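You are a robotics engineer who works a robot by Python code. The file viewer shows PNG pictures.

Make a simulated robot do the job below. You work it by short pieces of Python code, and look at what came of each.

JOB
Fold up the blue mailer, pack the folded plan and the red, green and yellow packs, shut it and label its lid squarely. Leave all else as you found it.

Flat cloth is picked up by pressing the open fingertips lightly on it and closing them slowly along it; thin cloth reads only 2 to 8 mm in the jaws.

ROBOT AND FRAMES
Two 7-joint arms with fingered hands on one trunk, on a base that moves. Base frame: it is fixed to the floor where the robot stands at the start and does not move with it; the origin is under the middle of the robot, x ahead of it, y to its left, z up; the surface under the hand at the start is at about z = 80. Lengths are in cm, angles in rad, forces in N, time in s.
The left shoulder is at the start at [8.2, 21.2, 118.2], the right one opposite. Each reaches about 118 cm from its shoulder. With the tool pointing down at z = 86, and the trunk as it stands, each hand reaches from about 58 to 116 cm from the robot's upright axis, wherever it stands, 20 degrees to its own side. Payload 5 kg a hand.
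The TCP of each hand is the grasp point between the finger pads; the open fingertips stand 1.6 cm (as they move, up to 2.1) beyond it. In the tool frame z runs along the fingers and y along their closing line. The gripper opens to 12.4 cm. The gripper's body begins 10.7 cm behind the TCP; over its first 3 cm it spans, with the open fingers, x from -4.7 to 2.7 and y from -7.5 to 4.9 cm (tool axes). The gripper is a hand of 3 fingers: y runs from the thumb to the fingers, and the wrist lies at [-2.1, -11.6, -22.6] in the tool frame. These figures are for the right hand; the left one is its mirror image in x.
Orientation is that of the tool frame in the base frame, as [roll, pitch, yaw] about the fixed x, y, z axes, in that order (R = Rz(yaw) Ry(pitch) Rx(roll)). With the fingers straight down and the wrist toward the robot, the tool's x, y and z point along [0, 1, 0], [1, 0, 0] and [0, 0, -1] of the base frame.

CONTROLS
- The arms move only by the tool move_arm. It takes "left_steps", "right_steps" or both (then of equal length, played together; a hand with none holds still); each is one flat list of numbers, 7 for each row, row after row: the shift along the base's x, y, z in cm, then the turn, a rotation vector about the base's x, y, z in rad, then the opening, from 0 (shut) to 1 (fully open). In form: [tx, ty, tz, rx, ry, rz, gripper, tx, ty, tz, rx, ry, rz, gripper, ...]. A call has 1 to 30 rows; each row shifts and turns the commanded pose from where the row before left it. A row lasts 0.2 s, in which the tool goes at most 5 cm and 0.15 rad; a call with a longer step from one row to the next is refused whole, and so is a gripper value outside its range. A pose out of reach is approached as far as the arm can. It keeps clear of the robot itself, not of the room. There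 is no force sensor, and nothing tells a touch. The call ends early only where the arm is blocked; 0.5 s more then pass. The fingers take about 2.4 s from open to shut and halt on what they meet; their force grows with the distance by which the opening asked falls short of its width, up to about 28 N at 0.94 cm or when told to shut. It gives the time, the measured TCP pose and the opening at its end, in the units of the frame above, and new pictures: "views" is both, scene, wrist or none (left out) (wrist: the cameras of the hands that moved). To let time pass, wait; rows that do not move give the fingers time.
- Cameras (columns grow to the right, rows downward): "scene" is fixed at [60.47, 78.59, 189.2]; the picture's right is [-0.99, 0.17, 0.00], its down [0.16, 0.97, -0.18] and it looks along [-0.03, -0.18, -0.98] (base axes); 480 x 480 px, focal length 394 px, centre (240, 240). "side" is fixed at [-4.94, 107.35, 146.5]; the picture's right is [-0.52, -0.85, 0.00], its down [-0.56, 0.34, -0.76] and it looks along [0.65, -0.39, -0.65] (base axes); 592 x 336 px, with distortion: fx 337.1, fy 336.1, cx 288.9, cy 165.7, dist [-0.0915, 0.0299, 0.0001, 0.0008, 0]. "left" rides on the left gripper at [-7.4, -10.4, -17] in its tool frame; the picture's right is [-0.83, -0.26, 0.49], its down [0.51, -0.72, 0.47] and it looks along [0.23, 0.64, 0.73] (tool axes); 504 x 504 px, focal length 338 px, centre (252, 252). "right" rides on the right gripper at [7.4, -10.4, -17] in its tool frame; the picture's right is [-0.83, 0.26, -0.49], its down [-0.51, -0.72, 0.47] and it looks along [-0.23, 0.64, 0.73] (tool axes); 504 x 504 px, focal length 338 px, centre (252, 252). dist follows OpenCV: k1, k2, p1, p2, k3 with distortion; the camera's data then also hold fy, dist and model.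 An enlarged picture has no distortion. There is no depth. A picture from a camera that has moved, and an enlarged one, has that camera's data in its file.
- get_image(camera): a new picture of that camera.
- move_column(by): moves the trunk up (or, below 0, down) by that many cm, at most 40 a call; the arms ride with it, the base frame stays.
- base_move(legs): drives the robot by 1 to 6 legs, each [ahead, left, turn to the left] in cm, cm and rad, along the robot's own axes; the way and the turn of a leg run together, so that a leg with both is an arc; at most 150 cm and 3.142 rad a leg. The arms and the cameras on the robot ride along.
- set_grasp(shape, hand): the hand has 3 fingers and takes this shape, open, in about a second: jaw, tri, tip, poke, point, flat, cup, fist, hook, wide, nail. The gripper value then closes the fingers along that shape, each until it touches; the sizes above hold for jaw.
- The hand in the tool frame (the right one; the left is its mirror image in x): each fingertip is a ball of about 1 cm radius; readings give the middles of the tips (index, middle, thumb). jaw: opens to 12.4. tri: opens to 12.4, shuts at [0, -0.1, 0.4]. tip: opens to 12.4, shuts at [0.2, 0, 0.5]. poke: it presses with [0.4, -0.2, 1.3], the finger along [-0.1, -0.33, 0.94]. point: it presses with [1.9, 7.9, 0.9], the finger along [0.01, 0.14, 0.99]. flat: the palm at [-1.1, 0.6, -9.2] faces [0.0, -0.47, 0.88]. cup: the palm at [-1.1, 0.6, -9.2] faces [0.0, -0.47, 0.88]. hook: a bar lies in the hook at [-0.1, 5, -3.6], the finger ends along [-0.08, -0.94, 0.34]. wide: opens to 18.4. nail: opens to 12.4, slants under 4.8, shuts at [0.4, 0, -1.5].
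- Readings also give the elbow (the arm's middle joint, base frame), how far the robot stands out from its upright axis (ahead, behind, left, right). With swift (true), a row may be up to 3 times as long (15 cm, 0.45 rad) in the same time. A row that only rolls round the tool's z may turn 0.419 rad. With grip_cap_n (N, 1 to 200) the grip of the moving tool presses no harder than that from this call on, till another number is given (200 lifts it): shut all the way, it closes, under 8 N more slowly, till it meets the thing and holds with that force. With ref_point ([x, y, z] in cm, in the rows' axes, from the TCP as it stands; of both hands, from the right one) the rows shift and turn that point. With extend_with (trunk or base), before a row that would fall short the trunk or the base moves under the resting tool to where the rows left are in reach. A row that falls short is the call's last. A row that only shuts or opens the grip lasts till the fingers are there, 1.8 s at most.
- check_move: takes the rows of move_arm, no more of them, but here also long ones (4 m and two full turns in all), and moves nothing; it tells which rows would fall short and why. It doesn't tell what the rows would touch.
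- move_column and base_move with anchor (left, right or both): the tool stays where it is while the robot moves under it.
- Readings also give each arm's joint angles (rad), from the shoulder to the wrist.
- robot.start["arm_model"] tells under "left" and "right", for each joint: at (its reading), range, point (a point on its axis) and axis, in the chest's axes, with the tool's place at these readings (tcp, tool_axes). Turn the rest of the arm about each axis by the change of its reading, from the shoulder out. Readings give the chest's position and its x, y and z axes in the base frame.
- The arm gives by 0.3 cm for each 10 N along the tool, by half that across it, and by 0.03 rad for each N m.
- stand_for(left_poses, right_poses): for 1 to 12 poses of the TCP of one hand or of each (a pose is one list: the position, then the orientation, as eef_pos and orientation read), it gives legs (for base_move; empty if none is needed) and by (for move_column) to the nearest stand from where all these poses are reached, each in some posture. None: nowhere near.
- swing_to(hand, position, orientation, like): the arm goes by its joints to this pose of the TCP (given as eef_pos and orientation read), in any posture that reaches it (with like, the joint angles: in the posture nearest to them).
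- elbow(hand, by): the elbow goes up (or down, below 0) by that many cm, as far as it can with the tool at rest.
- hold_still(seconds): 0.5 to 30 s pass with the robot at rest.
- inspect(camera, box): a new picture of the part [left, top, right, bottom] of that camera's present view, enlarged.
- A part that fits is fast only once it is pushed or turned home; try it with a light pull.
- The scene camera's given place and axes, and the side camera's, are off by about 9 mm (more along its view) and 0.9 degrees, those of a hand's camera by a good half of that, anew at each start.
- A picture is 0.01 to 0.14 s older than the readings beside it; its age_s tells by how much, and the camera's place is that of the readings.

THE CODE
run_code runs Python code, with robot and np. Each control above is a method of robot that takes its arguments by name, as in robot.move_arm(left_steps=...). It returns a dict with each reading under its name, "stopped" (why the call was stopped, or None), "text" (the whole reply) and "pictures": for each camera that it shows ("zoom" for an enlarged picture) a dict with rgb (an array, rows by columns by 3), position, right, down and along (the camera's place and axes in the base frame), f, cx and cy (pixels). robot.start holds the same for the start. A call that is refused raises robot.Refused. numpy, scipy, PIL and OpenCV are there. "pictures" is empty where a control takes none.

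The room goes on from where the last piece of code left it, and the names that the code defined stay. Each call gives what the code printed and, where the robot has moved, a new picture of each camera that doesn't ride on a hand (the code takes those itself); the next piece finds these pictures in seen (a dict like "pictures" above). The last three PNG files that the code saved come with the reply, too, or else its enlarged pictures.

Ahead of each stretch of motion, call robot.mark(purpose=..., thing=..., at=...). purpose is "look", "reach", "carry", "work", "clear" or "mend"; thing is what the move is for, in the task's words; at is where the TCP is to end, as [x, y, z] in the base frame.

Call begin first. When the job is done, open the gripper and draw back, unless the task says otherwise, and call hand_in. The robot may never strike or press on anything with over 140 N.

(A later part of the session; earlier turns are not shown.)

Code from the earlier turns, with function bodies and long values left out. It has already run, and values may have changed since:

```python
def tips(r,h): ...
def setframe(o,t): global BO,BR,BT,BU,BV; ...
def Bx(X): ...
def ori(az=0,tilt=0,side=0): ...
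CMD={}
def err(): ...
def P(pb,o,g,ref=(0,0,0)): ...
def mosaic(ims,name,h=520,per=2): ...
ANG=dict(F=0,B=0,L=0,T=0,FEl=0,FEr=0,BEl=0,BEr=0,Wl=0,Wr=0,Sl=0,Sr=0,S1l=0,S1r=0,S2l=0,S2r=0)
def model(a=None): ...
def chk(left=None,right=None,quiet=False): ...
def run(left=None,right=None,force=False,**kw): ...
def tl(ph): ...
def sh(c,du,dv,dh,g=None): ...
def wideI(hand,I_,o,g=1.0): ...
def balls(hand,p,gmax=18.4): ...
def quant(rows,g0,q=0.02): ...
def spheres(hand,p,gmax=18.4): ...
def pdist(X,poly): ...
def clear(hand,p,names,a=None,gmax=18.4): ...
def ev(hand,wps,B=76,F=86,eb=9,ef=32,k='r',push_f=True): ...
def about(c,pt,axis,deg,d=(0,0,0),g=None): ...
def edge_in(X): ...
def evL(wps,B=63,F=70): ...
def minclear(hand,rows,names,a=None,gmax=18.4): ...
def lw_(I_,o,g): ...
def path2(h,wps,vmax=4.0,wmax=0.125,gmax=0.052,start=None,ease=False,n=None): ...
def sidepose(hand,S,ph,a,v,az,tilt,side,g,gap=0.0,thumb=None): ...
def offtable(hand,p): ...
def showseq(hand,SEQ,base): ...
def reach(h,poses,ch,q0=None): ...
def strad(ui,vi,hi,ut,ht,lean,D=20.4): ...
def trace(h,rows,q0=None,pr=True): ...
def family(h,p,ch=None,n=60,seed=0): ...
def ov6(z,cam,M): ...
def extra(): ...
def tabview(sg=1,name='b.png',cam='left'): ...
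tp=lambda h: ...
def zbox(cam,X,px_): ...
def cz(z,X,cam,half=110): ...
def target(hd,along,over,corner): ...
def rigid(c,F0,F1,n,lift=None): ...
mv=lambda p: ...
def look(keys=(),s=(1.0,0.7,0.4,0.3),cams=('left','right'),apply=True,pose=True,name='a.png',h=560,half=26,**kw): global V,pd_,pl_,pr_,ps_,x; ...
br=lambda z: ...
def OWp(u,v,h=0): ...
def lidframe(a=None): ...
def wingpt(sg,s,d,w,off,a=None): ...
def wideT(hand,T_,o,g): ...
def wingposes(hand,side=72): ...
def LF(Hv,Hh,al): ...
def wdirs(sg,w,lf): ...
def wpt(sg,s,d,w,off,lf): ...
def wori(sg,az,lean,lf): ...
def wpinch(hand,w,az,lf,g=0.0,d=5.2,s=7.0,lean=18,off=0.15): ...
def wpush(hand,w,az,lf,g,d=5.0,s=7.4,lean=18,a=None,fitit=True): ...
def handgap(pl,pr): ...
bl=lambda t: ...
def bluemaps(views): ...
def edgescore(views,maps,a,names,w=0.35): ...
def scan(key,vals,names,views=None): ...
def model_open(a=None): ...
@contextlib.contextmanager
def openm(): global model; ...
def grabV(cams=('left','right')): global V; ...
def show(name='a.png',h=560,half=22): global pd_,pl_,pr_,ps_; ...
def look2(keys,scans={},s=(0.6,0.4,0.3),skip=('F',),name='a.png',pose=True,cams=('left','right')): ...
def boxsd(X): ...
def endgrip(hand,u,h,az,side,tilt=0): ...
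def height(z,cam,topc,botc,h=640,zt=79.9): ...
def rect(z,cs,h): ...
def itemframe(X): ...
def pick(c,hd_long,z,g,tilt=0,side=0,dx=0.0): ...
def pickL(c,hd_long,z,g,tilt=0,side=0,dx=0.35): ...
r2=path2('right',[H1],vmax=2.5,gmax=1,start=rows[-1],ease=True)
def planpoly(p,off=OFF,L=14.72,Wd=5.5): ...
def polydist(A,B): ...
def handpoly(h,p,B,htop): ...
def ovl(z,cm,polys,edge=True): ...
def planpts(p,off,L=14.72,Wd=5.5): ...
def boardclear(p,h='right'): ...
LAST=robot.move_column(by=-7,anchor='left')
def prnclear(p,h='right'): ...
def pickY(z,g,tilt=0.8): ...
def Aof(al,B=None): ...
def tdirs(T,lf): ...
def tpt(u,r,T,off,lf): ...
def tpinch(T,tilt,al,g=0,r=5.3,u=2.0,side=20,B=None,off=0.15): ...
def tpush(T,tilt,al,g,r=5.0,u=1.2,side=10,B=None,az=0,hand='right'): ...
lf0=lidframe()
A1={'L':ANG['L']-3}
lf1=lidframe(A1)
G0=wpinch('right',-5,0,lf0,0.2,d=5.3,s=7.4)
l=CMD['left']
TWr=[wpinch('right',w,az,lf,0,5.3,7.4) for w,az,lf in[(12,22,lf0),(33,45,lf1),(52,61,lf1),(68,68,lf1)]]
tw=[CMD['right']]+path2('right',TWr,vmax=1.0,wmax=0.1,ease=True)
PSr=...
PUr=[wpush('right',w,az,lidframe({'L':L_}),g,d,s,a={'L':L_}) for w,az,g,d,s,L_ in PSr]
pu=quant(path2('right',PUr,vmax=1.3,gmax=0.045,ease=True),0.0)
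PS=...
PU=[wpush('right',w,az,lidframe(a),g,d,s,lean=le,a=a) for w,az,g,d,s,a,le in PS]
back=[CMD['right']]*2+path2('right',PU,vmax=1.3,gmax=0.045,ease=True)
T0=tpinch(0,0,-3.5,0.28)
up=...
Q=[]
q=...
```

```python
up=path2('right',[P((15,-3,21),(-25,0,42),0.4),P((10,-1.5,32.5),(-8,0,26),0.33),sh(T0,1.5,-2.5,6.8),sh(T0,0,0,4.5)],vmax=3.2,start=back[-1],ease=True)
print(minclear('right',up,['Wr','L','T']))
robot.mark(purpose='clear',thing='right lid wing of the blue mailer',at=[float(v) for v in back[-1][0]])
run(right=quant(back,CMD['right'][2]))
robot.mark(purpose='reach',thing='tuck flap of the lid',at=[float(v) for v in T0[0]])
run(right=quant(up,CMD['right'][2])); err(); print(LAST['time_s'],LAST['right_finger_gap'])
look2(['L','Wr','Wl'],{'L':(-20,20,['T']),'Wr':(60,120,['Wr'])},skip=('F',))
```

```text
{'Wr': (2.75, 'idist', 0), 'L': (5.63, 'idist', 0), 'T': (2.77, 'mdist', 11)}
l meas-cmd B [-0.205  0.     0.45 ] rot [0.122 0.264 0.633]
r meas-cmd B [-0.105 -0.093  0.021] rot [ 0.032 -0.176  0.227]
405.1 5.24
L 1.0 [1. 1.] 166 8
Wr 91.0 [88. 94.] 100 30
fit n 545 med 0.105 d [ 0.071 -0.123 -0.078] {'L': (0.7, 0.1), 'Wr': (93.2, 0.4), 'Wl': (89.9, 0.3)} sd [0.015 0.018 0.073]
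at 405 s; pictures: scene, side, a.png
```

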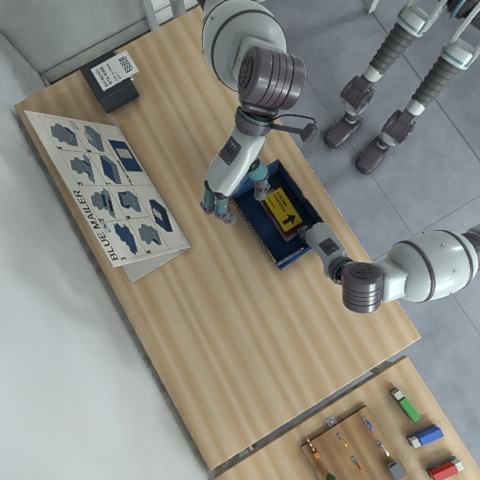

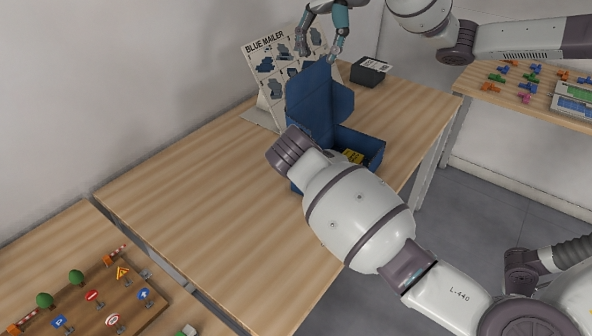

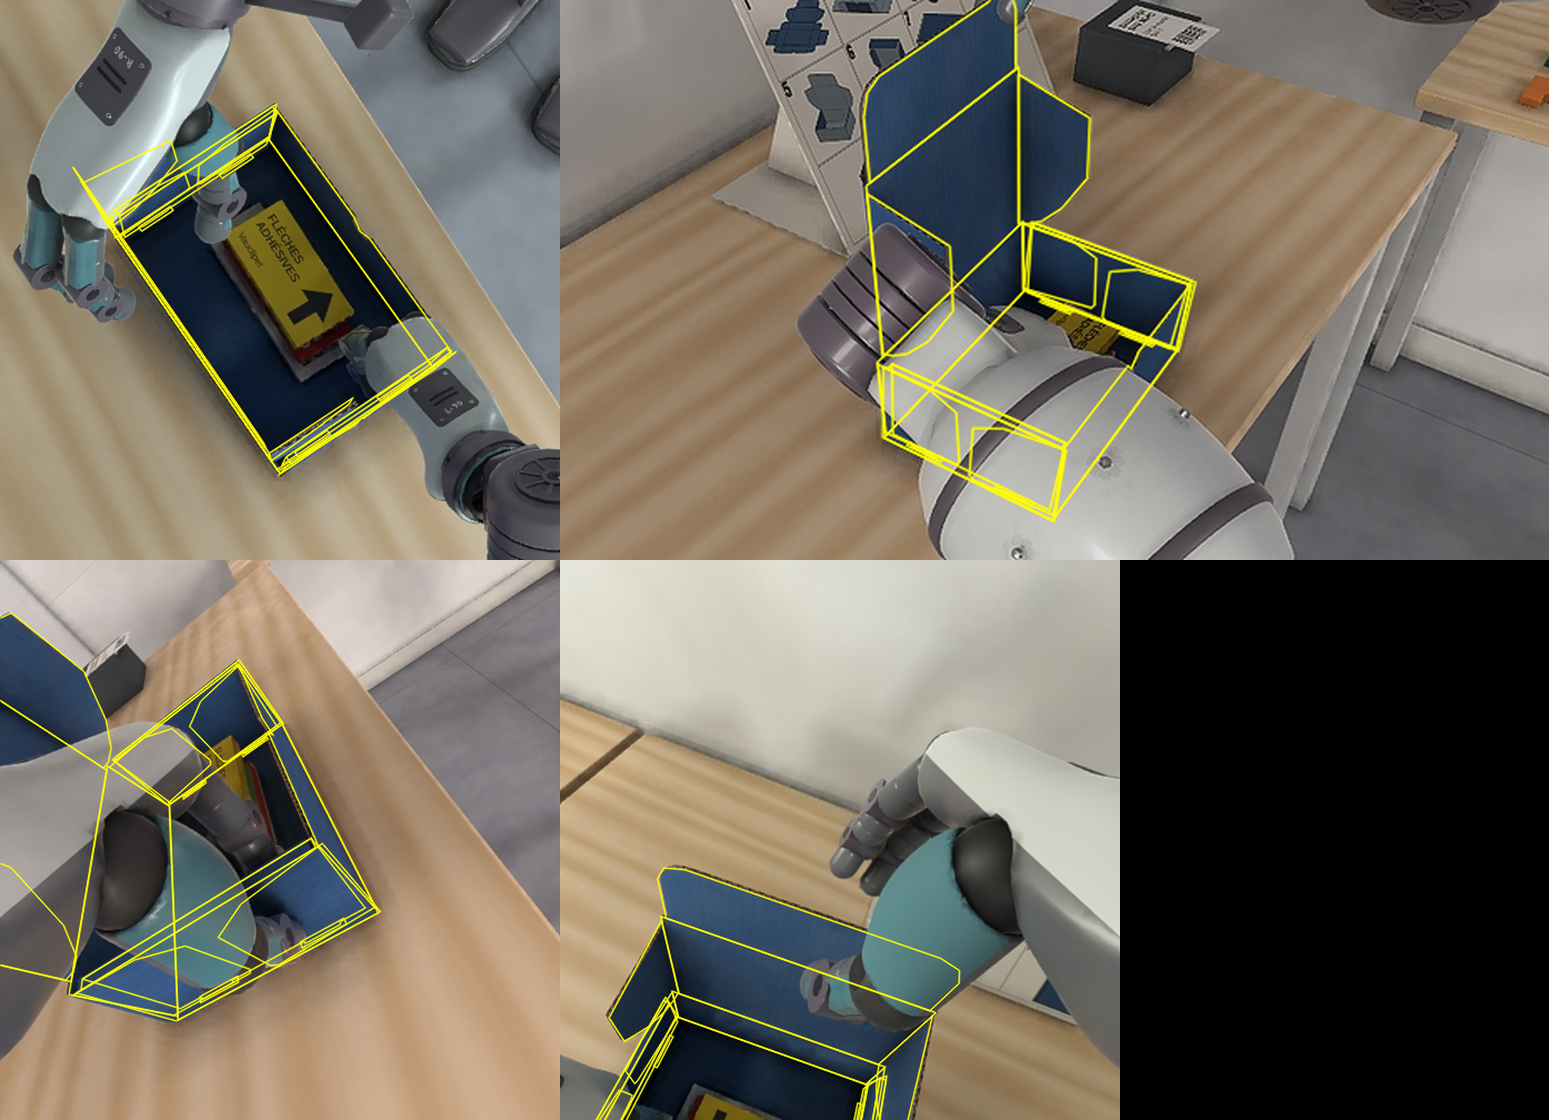

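```python
import inspect
for c in ['scene','side','left','right']:
    pass
ims=[robot.get_image(camera=c)['pictures'][c]['rgb'] for c in ['scene','side','left','right']]
mosaic(ims,'b.png',520,2)
print(look2(['T','L'],scans={'L':(-15,15,['T'])}))
print(ANG,BO,np.degrees(BT))
```

```text
L 1.0 [1. 1.] 164 12
fit n 548 med 0.103 d [ 0.022 -0.016  0.06 ] {'T': (0.5, 0.5), 'L': (0.5, 0.2)} sd [0.013 0.021 0.067]
None
{'F': 90.70165934918714, 'B': 83.34852983066452, 'L': 0.5247050914144287, 'T': 0.4880131605974944, 'FEl': 87.62696713613595, 'FEr': 90, 'BEl': 86.54376959903921, 'BEr': 90, 'Wl': 89.91291890495931, 'Wr': 93.15407758128761, 'Sl': 90, 'Sr': 90, 'S1l': 89, 'S1r': 89, 'S2l': 92, 'S2r': 92} [48.186 58.034 79.9  ] 24.105771234030996
at 405 s; pictures: b.png, a.png
```

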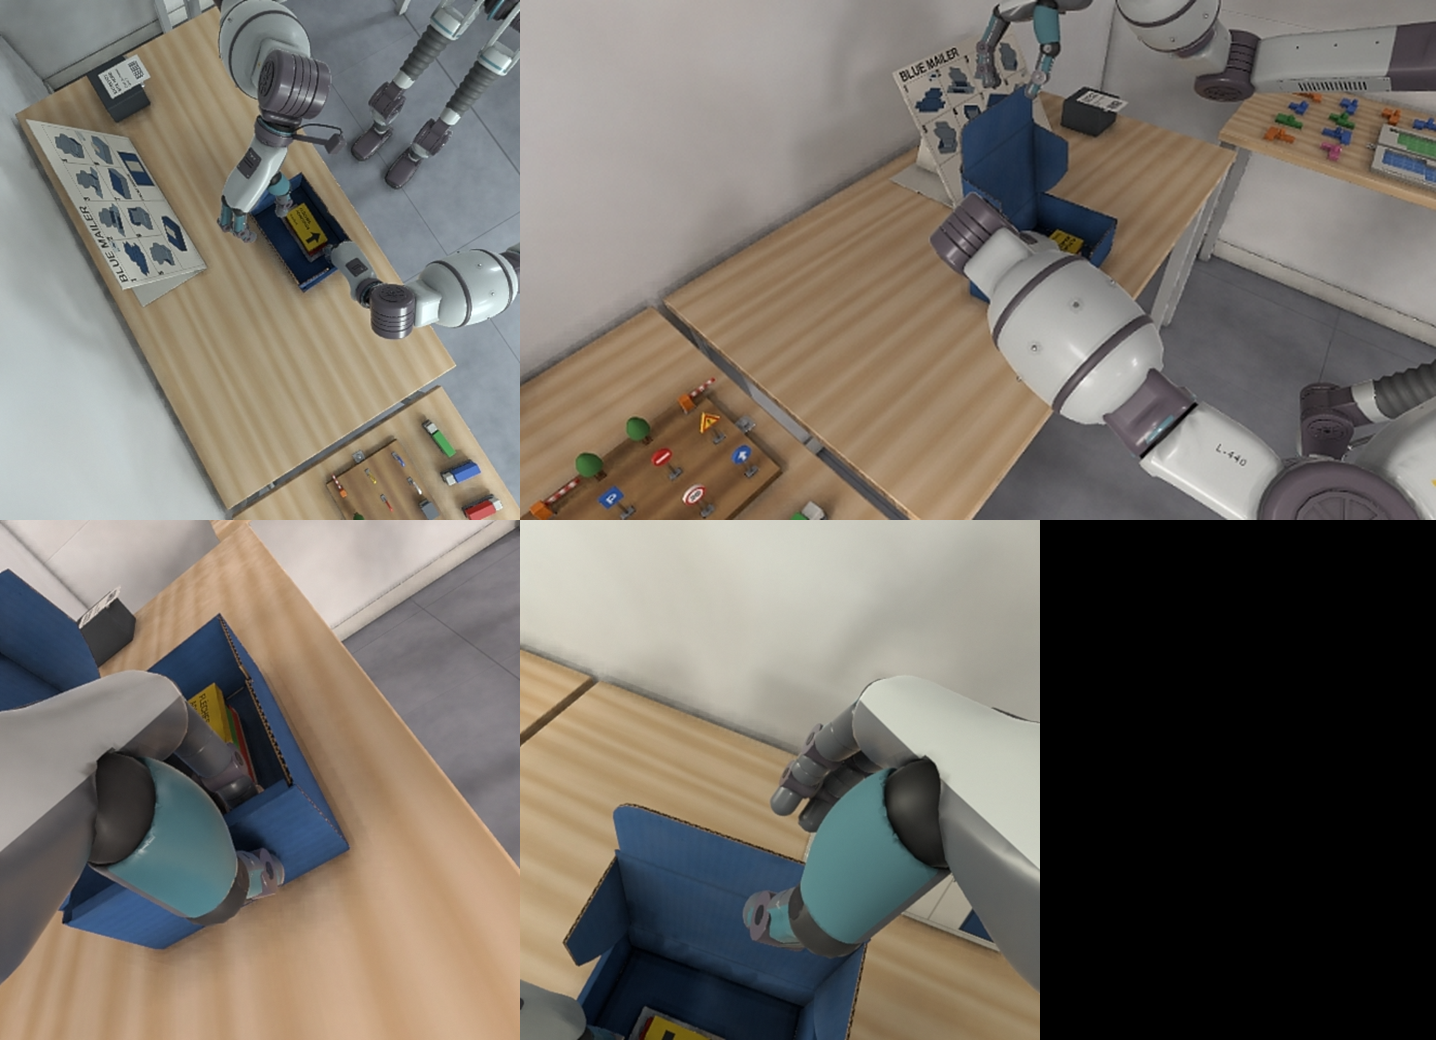

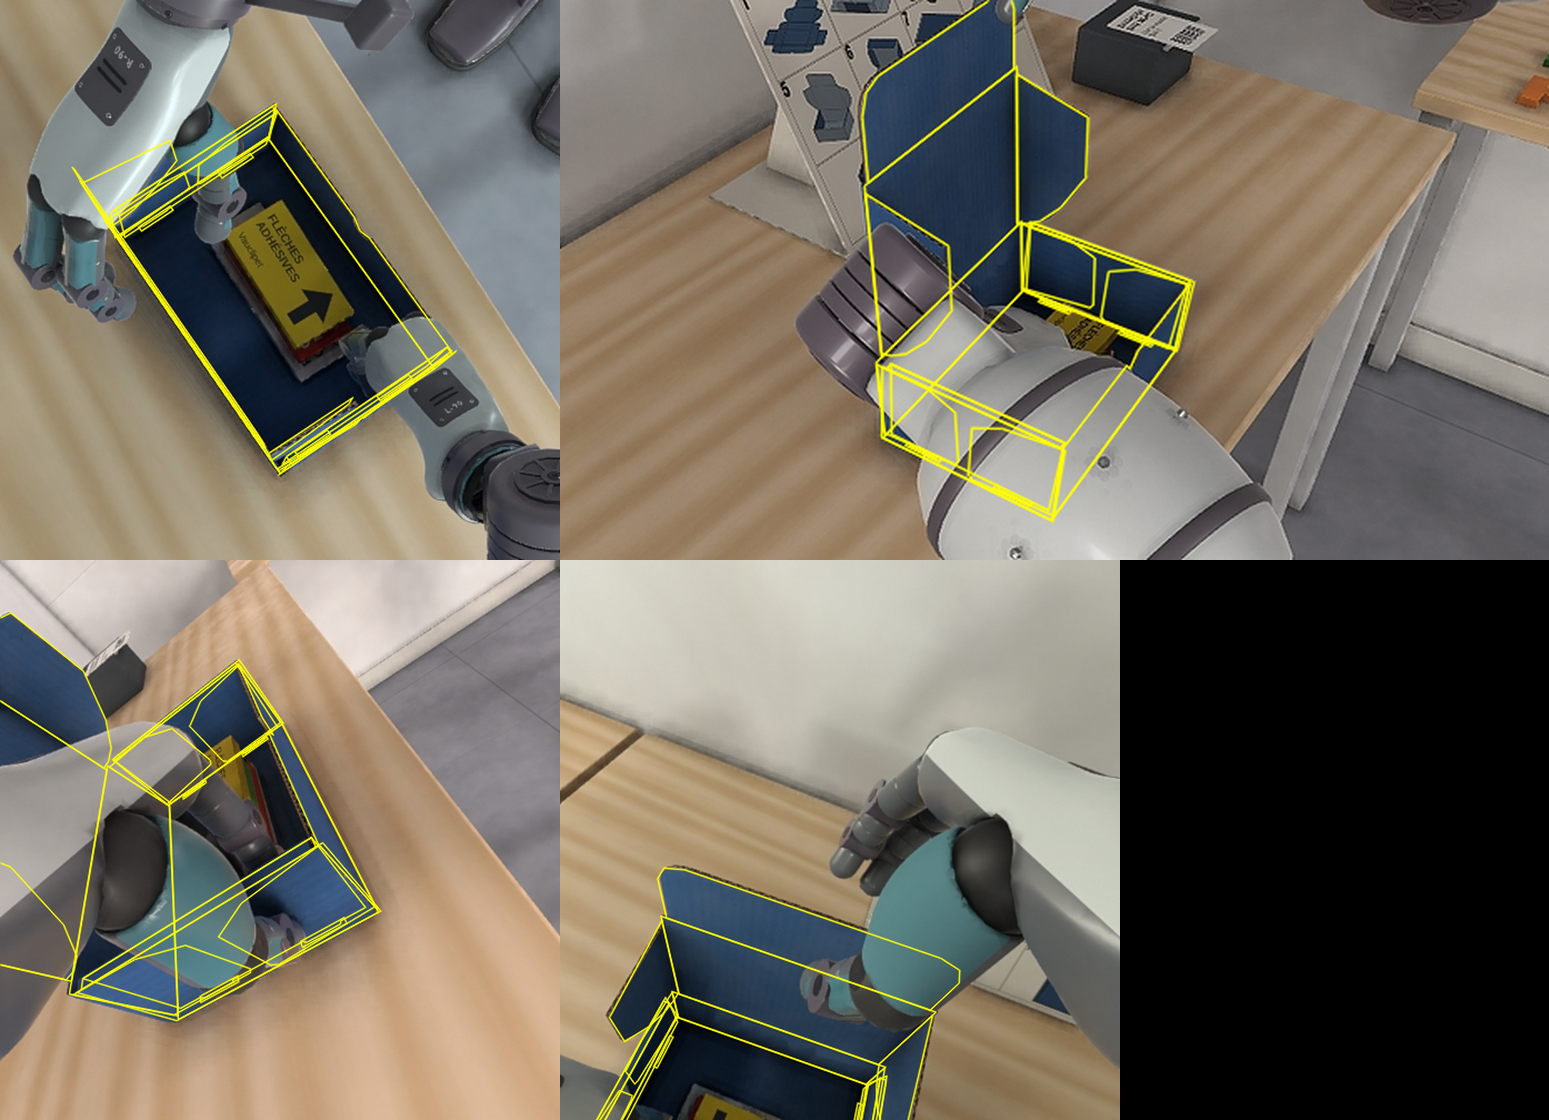

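```python
np.set_printoptions(precision=2,suppress=True)
print(Aof(-6), )
print(lidframe(Aof(-6)))
al=-6
TT=[tpinch(0,0,al,0.2),tpinch(0,0,al),tpinch(25,35,0),tpinch(55,65,2),tpinch(92,86,3)]
for p in TT:
    print(Bx(p[0]), (BR.T@p[1])[:,2], (BR.T@p[1])[:,1], p[2], [Bx(b) for b in balls('right',p)] , handgap(CMD['left'],p))
TU=[tpush(T,tilt,a_,g) for T,tilt,a_,g in [(102,80,3,0.15),(116,70,4,0.3),(106,65,15,0.3),(105,62,30,0.3),(105,58,45,0.3),(105,55,58,0.3),(104,53,66,0.3)]]
for p,a,c in TU:
    print(Bx(p[0]), (BR.T@p[1])[:,2], p[2], [Bx(b) for b in balls('right',p)], Bx(c) if np.size(c)==3 else c)
print(model().keys())
```

```text
{'B': 83.34852983066452, 'L': 0.6514701693354823}
(array([0.  , 8.79, 7.89]), array([0.  , 0.1 , 0.99]), array([ 0.  , -0.99,  0.1 ]))
[ 2.   11.11 28.54] [-0.34  0.   -0.94] [0. 1. 0.] 0.2 [array([ 21.02, -61.03, -51.45]), array([ 21.94, -58.92, -52.28]), array([ 26.57, -62.64, -51.74])] (17.8, 'palm', 'tdist')
[ 2.   11.11 28.54] [-0.34  0.   -0.94] [0. 1. 0.] 0 [array([ 22.7 , -61.79, -51.47]), array([ 23.61, -59.67, -52.3 ]), array([ 24.89, -61.89, -51.76])] (18.7, 'palm', 'tdist')
[ 2.    6.68 28.23] [-0.34  0.54 -0.77] [-0.    0.82  0.57] 0 [array([ 26.84, -63.64, -51.19]), array([ 27.32, -61.33, -51.86]), array([ 28.54, -63.53, -52.6 ])] (16.3, 'palm', 'tdist')
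[ 2.    3.88 26.37] [-0.34  0.85 -0.4 ] [-0.    0.42  0.91] 0 [array([ 29.72, -64.93, -52.69]), array([ 29.95, -62.51, -53.02]), array([ 30.59, -64.44, -54.67])] (14.2, 'palm', 'tdist')
[ 2.    2.69 23.03] [-0.34  0.94 -0.07] [-0.    0.07  1.  ] 0 [array([ 31.12, -65.55, -55.91]), array([ 31.29, -63.11, -55.93]), array([ 31.31, -64.76, -57.96])] (11.9, 'palm', 'tdist')
[ 2.11  2.16 21.01] [-0.17  0.97 -0.17] 0.15 [array([ 31.21, -65.44, -56.61]), array([ 31.81, -63.06, -56.66]), array([ 32.18, -64.96, -61.37])] mdist
[ 2.1   1.15 18.67] [-0.17  0.93 -0.34] 0.3 [array([ 31.37, -65.51, -57.8 ]), array([ 31.98, -63.14, -57.92]), array([ 33.94, -65.75, -64.96])] mdist
[ 2.1  -2.06 18.26] [-0.17  0.89 -0.42] 0.3 [array([ 34.03, -66.7 , -58.36]), array([ 34.65, -64.34, -58.51]), array([ 37.17, -67.19, -65.27])] mdist
[ 2.1  -5.54 15.66] [-0.17  0.87 -0.46] 0.3 [array([ 37.05, -68.05, -61.05]), array([ 37.68, -65.69, -61.23]), array([ 40.51, -68.68, -67.8 ])] mdist
[ 2.1  -8.18 12.24] [-0.17  0.84 -0.52] 0.3 [array([ 39.27, -69.04, -64.62]), array([ 39.91, -66.69, -64.82]), array([ 43.15, -69.87, -71.11])] mdist
[ 2.1  -9.6   8.84] [-0.17  0.81 -0.56] 0.3 [array([ 40.42, -69.56, -68.14]), array([ 41.07, -67.21, -68.36]), array([ 44.61, -70.52, -74.42])] mdist
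[  2.1  -10.14   6.68] [-0.17  0.79 -0.59] 0.3 [array([ 40.82, -69.74, -70.38]), array([ 41.47, -67.39, -70.61]), array([ 45.2 , -70.78, -76.51])] mdist
dict_keys(['base', 'F', 'B', 'L', 'T', 'FEl', 'BEl', 'Wl', 'Sl', 'S1l', 'S2l', 'slotl-1', 'slotl1', 'FEr', 'BEr', 'Wr', 'Sr', 'S1r', 'S2r', 'slotr-1', 'slotr1'])
at 405 s; pictures: none, as the robot has not moved
```

```python
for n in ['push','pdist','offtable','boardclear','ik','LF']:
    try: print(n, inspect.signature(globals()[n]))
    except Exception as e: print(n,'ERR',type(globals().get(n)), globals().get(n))
p=P((0,0,0),(0,0,0),0.5)
S_=spheres('right',p)
print(type(S_), len(S_))
try:
    for s in S_: print(s if not hasattr(s,'shape') else s.shape)
except Exception as e: print(e)
print(clear('right',TT[1],['T','L'],Aof(-6)))
M=model()
for k in ['L','T','Wl','F']: print(k,np.array(M[k]))
```

```text
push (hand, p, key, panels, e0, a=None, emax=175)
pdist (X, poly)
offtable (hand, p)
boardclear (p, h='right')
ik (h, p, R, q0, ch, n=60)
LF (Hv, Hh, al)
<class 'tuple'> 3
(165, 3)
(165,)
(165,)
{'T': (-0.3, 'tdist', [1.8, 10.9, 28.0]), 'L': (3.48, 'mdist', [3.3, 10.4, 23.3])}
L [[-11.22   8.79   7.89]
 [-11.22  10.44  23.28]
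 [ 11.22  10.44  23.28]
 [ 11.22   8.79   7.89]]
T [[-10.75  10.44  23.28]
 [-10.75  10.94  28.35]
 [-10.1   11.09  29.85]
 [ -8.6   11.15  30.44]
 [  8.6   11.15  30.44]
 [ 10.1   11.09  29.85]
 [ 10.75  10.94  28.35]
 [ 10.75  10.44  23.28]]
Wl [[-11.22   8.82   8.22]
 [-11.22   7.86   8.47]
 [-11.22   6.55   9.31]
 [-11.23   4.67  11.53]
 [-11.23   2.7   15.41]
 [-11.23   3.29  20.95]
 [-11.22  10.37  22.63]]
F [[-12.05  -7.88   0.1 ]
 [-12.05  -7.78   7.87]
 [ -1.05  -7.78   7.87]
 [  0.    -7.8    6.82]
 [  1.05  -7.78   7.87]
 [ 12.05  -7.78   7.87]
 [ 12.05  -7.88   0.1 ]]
at 405 s; pictures: none, as the robot has not moved
```

```python
al=-6
T_open=tpinch(0,0,al,0.2); T_cl=tpinch(0,0,al,0.0)
r1=path2('right',[tpinch(0,0,al,0.17)],vmax=1.5,gmax=0.05)
print(np.array(r1).reshape(-1,7))
TT=[tpinch(25,35,0),tpinch(55,65,2),tpinch(92,86,3)]
r2=path2('right',TT,vmax=1.0,wmax=0.1,start=T_cl)
print(len(np.array(r2).reshape(-1,7)))
print(minclear('right',r1,['T','L','Wr']))
```

```text
Traceback (most recent call last):
  File "code247", line 4, in <module>
    print(np.array(r1).reshape(-1,7))
          ~~~~~~~~^^^^
ValueError: setting an array element with a sequence. The requested array has an inhomogeneous shape after 2 dimensions. The detected shape was (4, 3) + inhomogeneous part.
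at 405 s; pictures: none, as the robot has not moved
```

```python
r1=path2('right',[tpinch(0,0,al,0.17)],vmax=1.5,gmax=0.05)
for p in r1: print(Bx(p[0]),round(p[2],3), clear('right',p,['T'],Aof(-6)))
r2=path2('right',TT,vmax=1.0,wmax=0.1,start=T_cl)
print(len(r2))
print(chk(right=r1+[T_cl]*1+r2))
```

```text
[ 1.93 10.54 31.97] 0.255 {'T': (1.7, 'mdist', [3.3, 11.1, 30.4])}
[ 1.95 10.73 30.83] 0.227 {'T': (1.59, 'idist', [1.0, 11.1, 30.4])}
[ 1.98 10.92 29.68] 0.198 {'T': (1.59, 'idist', [1.0, 11.0, 29.8])}
[ 2.   11.11 28.54] 0.17 {'T': (1.24, 'tdist', [1.9, 10.9, 27.9])}
23
CHECK: every row is in reach
True
at 405 s; pictures: scene, side
```

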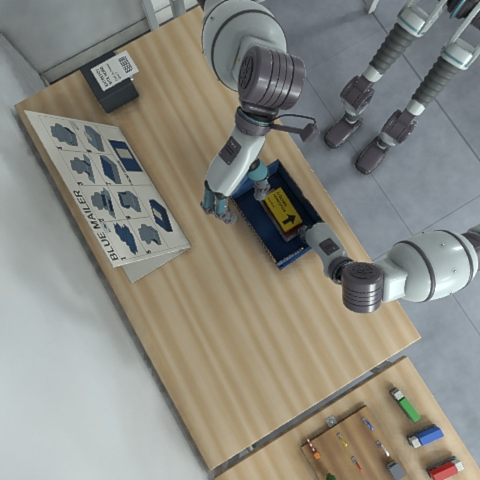

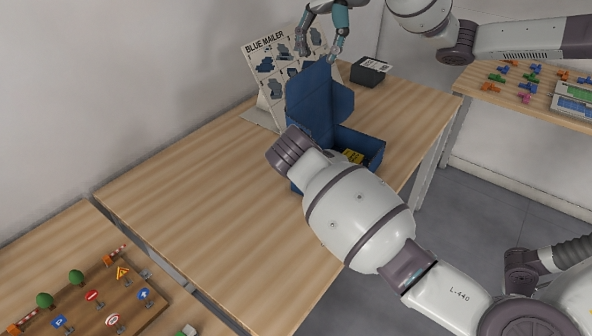

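```python
robot.mark(purpose='reach',thing="the lid's tuck flap",at=[float(x) for x in T_cl[0]])
r=run(right=quant(r1,CMD['right'][2])+[T_cl])
print(LAST['right_finger_gap'],err())
if LAST['right_finger_gap']<0.8:
    robot.mark(purpose='work',thing="fold the lid's tuck flap",at=[float(x) for x in TT[-1][0]])
    r=run(right=r2)
    print(LAST['right_finger_gap'],err(),LAST['stopped'])
ANG.update(Aof(3)); ANG['T']=80
look2(['T','L','B'],scans={'L':(-12,20,['T','Wl','Wr']),'T':(40,110,['T'])})
print(ANG,BO,np.degrees(BT))
```

```text
l meas-cmd B [-0.21  0.    0.45] rot [0.12 0.26 0.63]
r meas-cmd B [-0.33 -0.12  0.07] rot [ 0.09 -0.12  0.17]
0.0 None
l meas-cmd B [-0.2  -0.03  0.45] rot [0.12 0.26 0.63]
r meas-cmd B [-0.23 -0.24  0.37] rot [ 0.61 -0.26  0.17]
0.42 None None
L 12.0 [11. 13.] 220 106
T 84.0 [84. 84.] 124 32
fit n 461 med 0.05 d [-0.04  0.15 -0.03] {'T': (82.8, 1.5), 'L': (13.2, 0.4), 'B': (83.7, 0.2)} sd [0.02 0.01 0.05]
{'F': 90.70165934918714, 'B': 83.69888221605657, 'L': 13.158531361296246, 'T': 82.75140817072506, 'FEl': 87.62696713613595, 'FEr': 90, 'BEl': 86.54376959903921, 'BEr': 90, 'Wl': 89.91291890495931, 'Wr': 93.15407758128761, 'Sl': 90, 'Sr': 90, 'S1l': 89, 'S1r': 89, 'S2l': 92, 'S2r': 92} [48.31 58.13 79.9 ] 24.080506856178832
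at 417 s; pictures: scene, side, a.png
```

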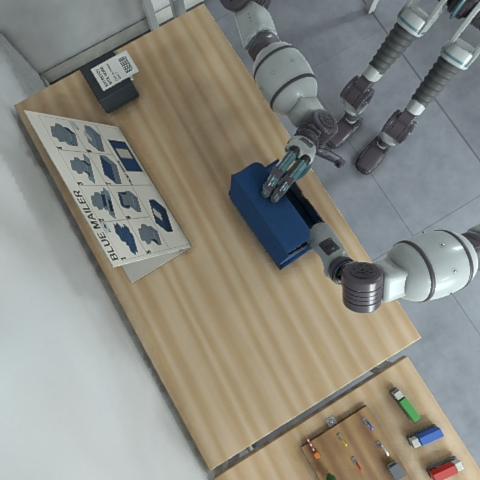

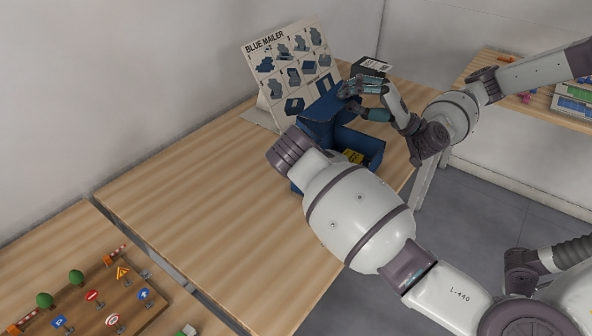

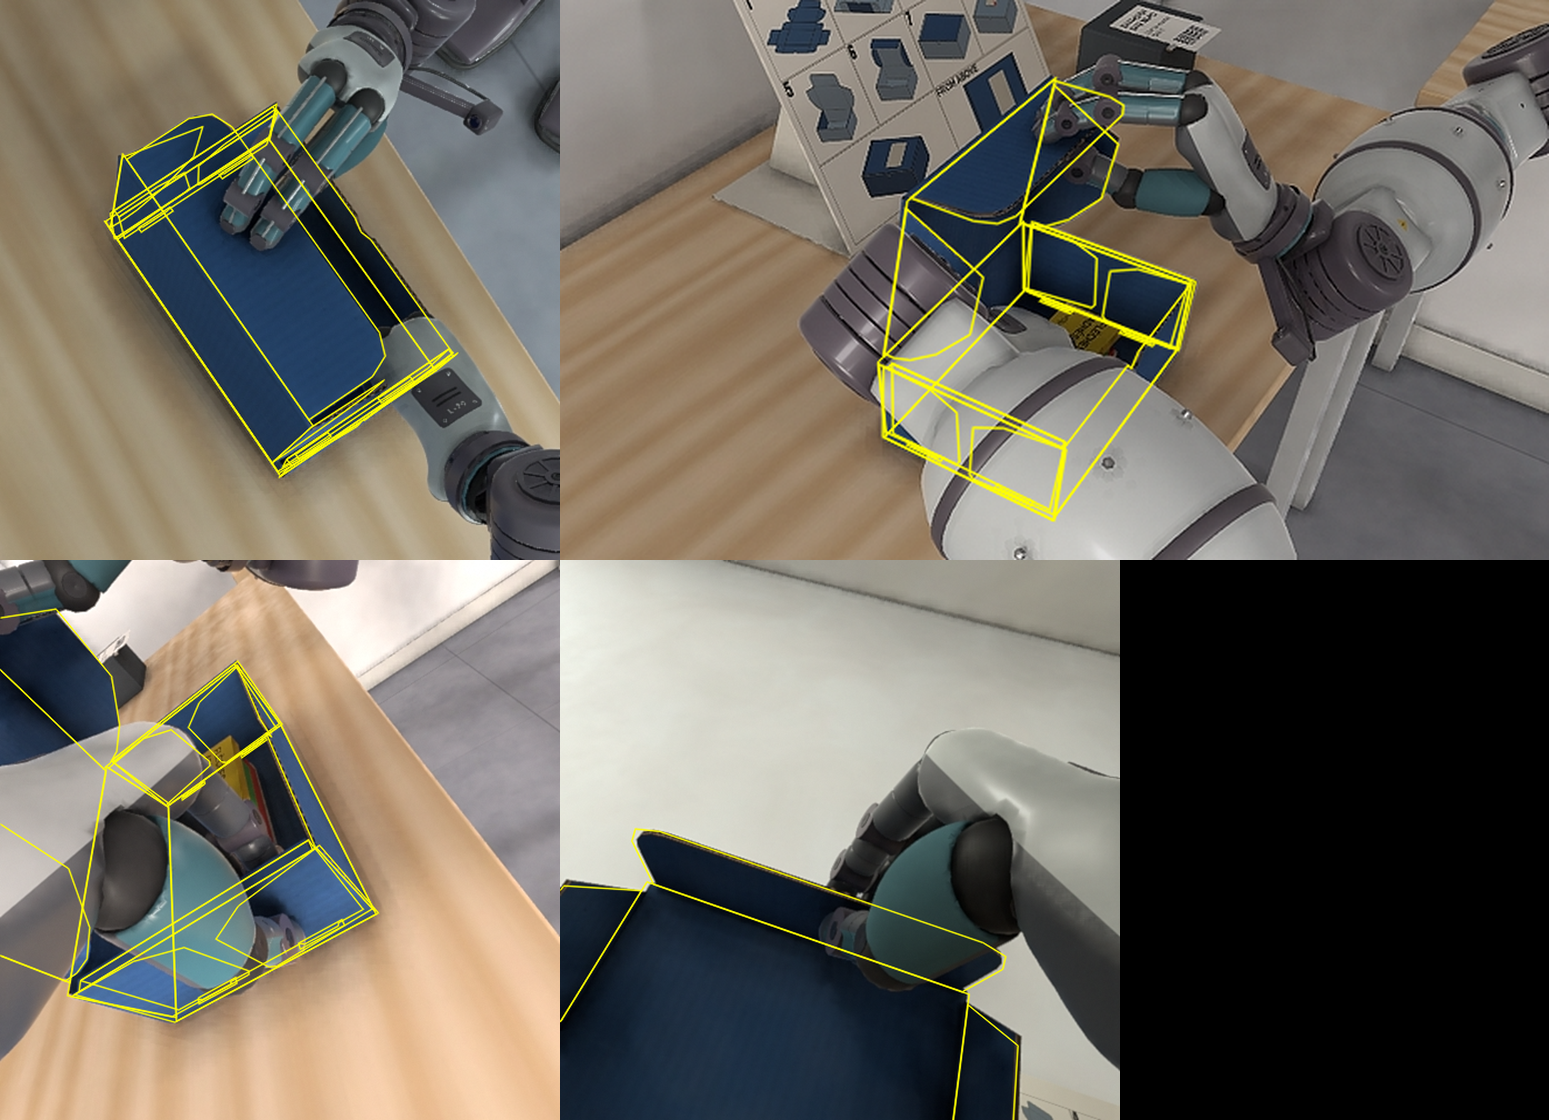

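```python
BB=83.7
def Aang(al,T=102,B=None):
    a=dict(ANG); B=BB if B is None else B
    a['B']=B; a['L']=al+90-B; a['T']=T
    return a
print(Aof(5,BB))
def lpush(al,s,u,o,g,B=None,dn=0.0):
    a=Aang(al,B=B); H,d,n=lidframe(a)
    I_=H+d*s-n*1.3; I_[0]=u
    p=wideI('left',I_,o,g)
    for k in range(4):
        c=clear('left',p,['L'],a)['L']
        p=sh(p,*(n*(c[0]-0.0)))
    c=clear('left',p,['L'],a)['L']
    p=sh(p,*(n*dn))
    return p,c
for o in [(-90,30,0),(-75,30,0),(-75,30,-10),(-60,30,0),(-75,30,10)]:
    print('o',o, ori(*o)[:,2] if True else '')
    for al_,s_ in [(5,6.5),(25,6.2),(50,5.8),(72,5.5),(90,5.2)]:
        p,c=lpush(al_,s_,-4.5,o,0.6)
        print(al_,Bx(p[0]),c,[b for b in balls('left',p)], clear('left',p,['Sl','B','S1l'],Aang(al_)))
```

```text
{'B': 83.7, 'L': 11.299999999999997}
o (-90, 30, 0) [ 0.2  -0.46 -0.87]
5 [-10.3   10.14  11.53] (-0.0, 'idist', [-4.5, 8.2, 14.4]) [array([-4.5 ,  9.29, 14.47]), array([-4.47, 11.74, 14.48]), array([-15.83,  10.14,   7.93])] {'Sl': (2.99, 'tdist', [-12.3, 8.0, 7.9]), 'B': (2.93, 'tdist', [-12.0, 8.7, 7.9]), 'S1l': (3.2, 'tdist', [-12.3, 7.6, 8.0])}
25 [-10.3    7.99  11.05] (0.0, 'idist', [-4.5, 6.1, 13.5]) [array([-4.5 ,  7.14, 13.99]), array([-4.47,  9.59, 14.  ]), array([-15.83,   7.99,   7.45])] {'Sl': (2.41, 'tdist', [-12.3, 8.0, 7.5]), 'B': (2.74, 'tdist', [-12.0, 8.7, 7.4]), 'S1l': (2.46, 'tdist', [-12.3, 7.6, 8.0])}
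50 [-10.3    5.87   9.55] (-0.0, 'idist', [-4.5, 4.3, 11.6]) [array([-4.5 ,  5.02, 12.49]), array([-4.47,  7.47, 12.5 ]), array([-15.83,   5.87,   5.95])] {'Sl': (2.41, 'tdist', [-12.3, 5.9, 6.0]), 'B': (3.5, 'tdist', [-12.0, 8.5, 5.7]), 'S1l': (2.76, 'tdist', [-12.3, 5.9, 8.0])}
72 [-10.3    4.71   7.73] (-0.0, 'idist', [-4.5, 3.5, 9.6]) [array([-4.5 ,  3.86, 10.67]), array([-4.47,  6.31, 10.68]), array([-15.83,   4.71,   4.13])] {'Sl': (2.41, 'tdist', [-12.3, 4.7, 4.1]), 'B': (2.56, 'mdist', [-4.5, 8.7, 7.9]), 'S1l': (3.18, 'tprox', [-12.3, 4.7, 8.0])}
90 [-10.3    4.39   6.09] (-0.0, 'idist', [-4.5, 3.5, 7.9]) [array([-4.5 ,  3.54,  9.02]), array([-4.47,  5.99,  9.04]), array([-15.83,   4.39,   2.48])] {'Sl': (2.41, 'tdist', [-12.3, 4.4, 2.5]), 'B': (1.85, 'mdist', [-4.5, 8.7, 7.9]), 'S1l': (3.61, 'tprox', [-12.3, 4.4, 8.0])}
o (-75, 30, 0) [ 0.32 -0.39 -0.87]
5 [-10.32  10.16  11.67] (-0.0, 'iprox', [-11.2, 7.6, 21.3]) [array([-4.5 , 10.84, 14.6 ]), array([-5.11, 13.22, 14.62]), array([-15.66,   8.73,   8.06])] {'Sl': (2.32, 'tdist', [-12.3, 8.0, 8.0]), 'B': (2.52, 'tdist', [-12.0, 8.7, 7.9]), 'S1l': (2.42, 'tdist', [-12.3, 7.6, 8.0])}
25 [-10.32   6.46  11.05] (0.0, 'idist', [-4.5, 6.1, 13.5]) [array([-4.5 ,  7.14, 13.99]), array([-5.11,  9.52, 14.  ]), array([-15.66,   5.03,   7.45])] {'Sl': (2.24, 'tdist', [-12.3, 5.0, 7.5]), 'B': (4.01, 'tdist', [-12.0, 8.6, 7.1]), 'S1l': (2.28, 'tdist', [-12.3, 5.0, 8.0])}
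50 [-10.32   4.34   9.55] (-0.0, 'idist', [-4.5, 4.3, 11.6]) [array([-4.5 ,  5.02, 12.49]), array([-5.11,  7.4 , 12.5 ]), array([-15.66,   2.91,   5.95])] {'Sl': (2.24, 'tdist', [-12.3, 2.9, 6.0]), 'B': (3.66, 'mdist', [-5.1, 8.7, 7.9]), 'S1l': (2.59, 'tdist', [-12.3, 2.8, 8.0])}
72 [-10.32   3.18   7.73] (-0.0, 'idist', [-4.5, 3.5, 9.6]) [array([-4.5 ,  3.86, 10.67]), array([-5.11,  6.23, 10.68]), array([-15.66,   1.75,   4.13])] {'Sl': (2.24, 'tdist', [-12.3, 1.8, 4.1]), 'B': (2.62, 'mdist', [-5.1, 8.7, 7.9]), 'S1l': (2.99, 'tprox', [-12.3, 1.5, 8.0])}
90 [-10.32   2.86   6.09] (-0.0, 'idist', [-4.5, 3.5, 7.9]) [array([-4.5 ,  3.54,  9.02]), array([-5.11,  5.91,  9.04]), array([-15.66,   1.43,   2.48])] {'Sl': (2.24, 'tdist', [-12.3, 1.4, 2.5]), 'B': (1.93, 'mdist', [-5.1, 8.7, 7.9]), 'S1l': (3.41, 'tprox', [-12.3, 1.1, 8.0])}
o (-75, 30, -10) [ 0.18 -0.49 -0.85]
5 [-10.26   8.69  11.4 ] (0.0, 'idist', [-4.5, 8.2, 14.4]) [array([-4.5 ,  9.3 , 14.47]), array([-4.89, 11.69, 14.11]), array([-15.59,   7.2 ,   7.8 ])] {'Sl': (2.17, 'tdist', [-12.3, 7.2, 7.8]), 'B': (2.75, 'tdist', [-12.0, 8.7, 7.6]), 'S1l': (2.17, 'tdist', [-12.3, 7.2, 8.0])}
25 [-10.26   6.53  10.92] (0.0, 'idist', [-4.5, 6.1, 13.5]) [array([-4.5 ,  7.14, 13.99]), array([-4.89,  9.54, 13.64]), array([-15.59,   5.04,   7.32])] {'Sl': (2.17, 'tdist', [-12.3, 5.0, 7.3]), 'B': (3.95, 'tdist', [-12.0, 8.6, 6.9]), 'S1l': (2.23, 'tdist', [-12.3, 5.0, 8.0])}
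50 [-10.26   4.41   9.42] (-0.0, 'idist', [-4.5, 4.3, 11.6]) [array([-4.5 ,  5.02, 12.49]), array([-4.89,  7.42, 12.13]), array([-15.59,   2.92,   5.82])] {'Sl': (2.17, 'tdist', [-12.3, 2.9, 5.8]), 'B': (3.3, 'mdist', [-4.9, 8.7, 7.9]), 'S1l': (2.6, 'tdist', [-12.3, 3.0, 8.0])}
72 [-10.26   3.25   7.6 ] (-0.0, 'idist', [-4.5, 3.5, 9.6]) [array([-4.5 ,  3.86, 10.67]), array([-4.89,  6.25, 10.31]), array([-15.59,   1.75,   4.  ])] {'Sl': (2.17, 'tdist', [-12.3, 1.8, 4.0]), 'B': (2.34, 'mdist', [-4.9, 8.7, 7.9]), 'S1l': (3.07, 'tprox', [-12.3, 2.0, 8.0])}
90 [-10.26   2.93   6.32] (-0.0, 'mdist', [-4.9, 5.9, 7.9]) [array([-4.5 ,  3.54,  9.39]), array([-4.89,  5.93,  9.04]), array([-15.59,   1.44,   2.72])] {'Sl': (2.17, 'tdist', [-12.3, 1.4, 2.7]), 'B': (1.91, 'mdist', [-4.9, 8.7, 7.9]), 'S1l': (3.44, 'tprox', [-12.3, 1.8, 8.0])}
o (-60, 30, 0) [ 0.4  -0.29 -0.87]
5 [-9.95 11.34 11.9 ] (-0.16, 'palm', [-11.2, 7.5, 22.0]) [array([-4.5 , 13.5 , 14.83]), array([-5.7 , 15.64, 14.85]), array([-14.73,   8.58,   8.29])] {'Sl': (1.4, 'tdist', [-12.3, 8.0, 8.0]), 'B': (1.62, 'tdist', [-12.0, 8.7, 7.9]), 'S1l': (1.51, 'tdist', [-12.3, 7.6, 8.0])}
25 [-9.95  6.38 11.7 ] (0.0, 'palm', [-11.2, 2.5, 21.2]) [array([-4.5 ,  8.54, 14.64]), array([-5.7 , 10.67, 14.66]), array([-14.74,   3.61,   8.1 ])] {'Sl': (1.32, 'tdist', [-12.3, 3.6, 8.0]), 'B': (4.66, 'tdist', [-12.0, 8.7, 7.5]), 'S1l': (1.32, 'tdist', [-12.3, 3.6, 8.0])}
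50 [-9.95  2.87  9.56] (0.0, 'idist', [-4.5, 4.3, 11.6]) [array([-4.5 ,  5.03, 12.49]), array([-5.7 ,  7.16, 12.51]), array([-14.74,   0.1 ,   5.95])] {'Sl': (1.32, 'tdist', [-12.3, 0.1, 6.0]), 'B': (3.74, 'mdist', [-5.7, 8.7, 7.9]), 'S1l': (1.65, 'tdist', [-12.3, -0.1, 8.0])}
72 [-9.95  1.7   7.73] (-0.0, 'idist', [-4.5, 3.5, 9.6]) [array([-4.5 ,  3.86, 10.67]), array([-5.7 ,  5.99, 10.68]), array([-14.73,  -1.07,   4.13])] {'Sl': (1.32, 'tdist', [-12.3, -1.1, 4.1]), 'B': (2.79, 'mdist', [-5.7, 8.7, 7.9]), 'S1l': (2.02, 'tprox', [-12.3, -1.5, 8.0])}
90 [-9.95  1.38  6.09] (-0.0, 'idist', [-4.5, 3.5, 7.9]) [array([-4.5 ,  3.54,  9.02]), array([-5.7 ,  5.68,  9.04]), array([-14.74,  -1.39,   2.48])] {'Sl': (1.32, 'tdist', [-12.3, -1.4, 2.5]), 'B': (2.16, 'mdist', [-5.7, 8.7, 7.9]), 'S1l': (2.39, 'tprox', [-12.3, -2.0, 8.0])}
o (-75, 30, 10) [ 0.45 -0.27 -0.85]
5 [-10.37  12.19  11.98] (-0.17, 'palm', [-11.2, 7.5, 21.8]) [array([-4.5 , 12.97, 14.79]), array([-5.3 , 15.25, 15.17]), array([-15.73,  10.82,   8.37])] {'Sl': (3.32, 'tdist', [-12.3, 8.0, 8.0]), 'B': (3.16, 'tdist', [-12.0, 8.7, 7.9]), 'S1l': (3.57, 'tdist', [-12.3, 7.6, 8.0])}
25 [-10.37   7.39  11.65] (-0.0, 'palm', [-11.2, 2.6, 21.0]) [array([-4.5 ,  8.16, 14.46]), array([-5.3 , 10.44, 14.85]), array([-15.73,   6.02,   8.05])] {'Sl': (2.31, 'tdist', [-12.3, 6.0, 8.0]), 'B': (3.47, 'tdist', [-12.0, 8.7, 7.8]), 'S1l': (2.31, 'tdist', [-12.3, 6.0, 8.0])}
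50 [-10.37   4.25   9.67] (-0.0, 'idist', [-4.5, 4.3, 11.6]) [array([-4.5 ,  5.02, 12.49]), array([-5.3 ,  7.31, 12.87]), array([-15.73,   2.88,   6.07])] {'Sl': (2.31, 'tdist', [-12.3, 2.9, 6.1]), 'B': (4.04, 'mdist', [-5.3, 8.7, 7.9]), 'S1l': (2.57, 'tdist', [-12.3, 2.6, 8.0])}
72 [-10.37   3.09   7.85] (-0.0, 'idist', [-4.5, 3.5, 9.6]) [array([-4.5 ,  3.86, 10.67]), array([-5.3 ,  6.14, 11.05]), array([-15.73,   1.72,   4.25])] {'Sl': (2.31, 'tdist', [-12.3, 1.7, 4.3]), 'B': (2.95, 'mdist', [-5.3, 8.7, 7.9]), 'S1l': (2.89, 'tprox', [-12.3, 1.0, 8.0])}
90 [-10.37   2.77   6.21] (-0.0, 'idist', [-4.5, 3.5, 7.9]) [array([-4.5 ,  3.54,  9.02]), array([-5.3 ,  5.82,  9.41]), array([-15.73,   1.4 ,   2.61])] {'Sl': (2.31, 'tdist', [-12.3, 1.4, 2.6]), 'B': (2.16, 'mdist', [-5.3, 8.7, 7.9]), 'S1l': (3.24, 'tprox', [-12.3, 0.3, 8.0])}
at 417 s; pictures: none, as the robot has not moved
```

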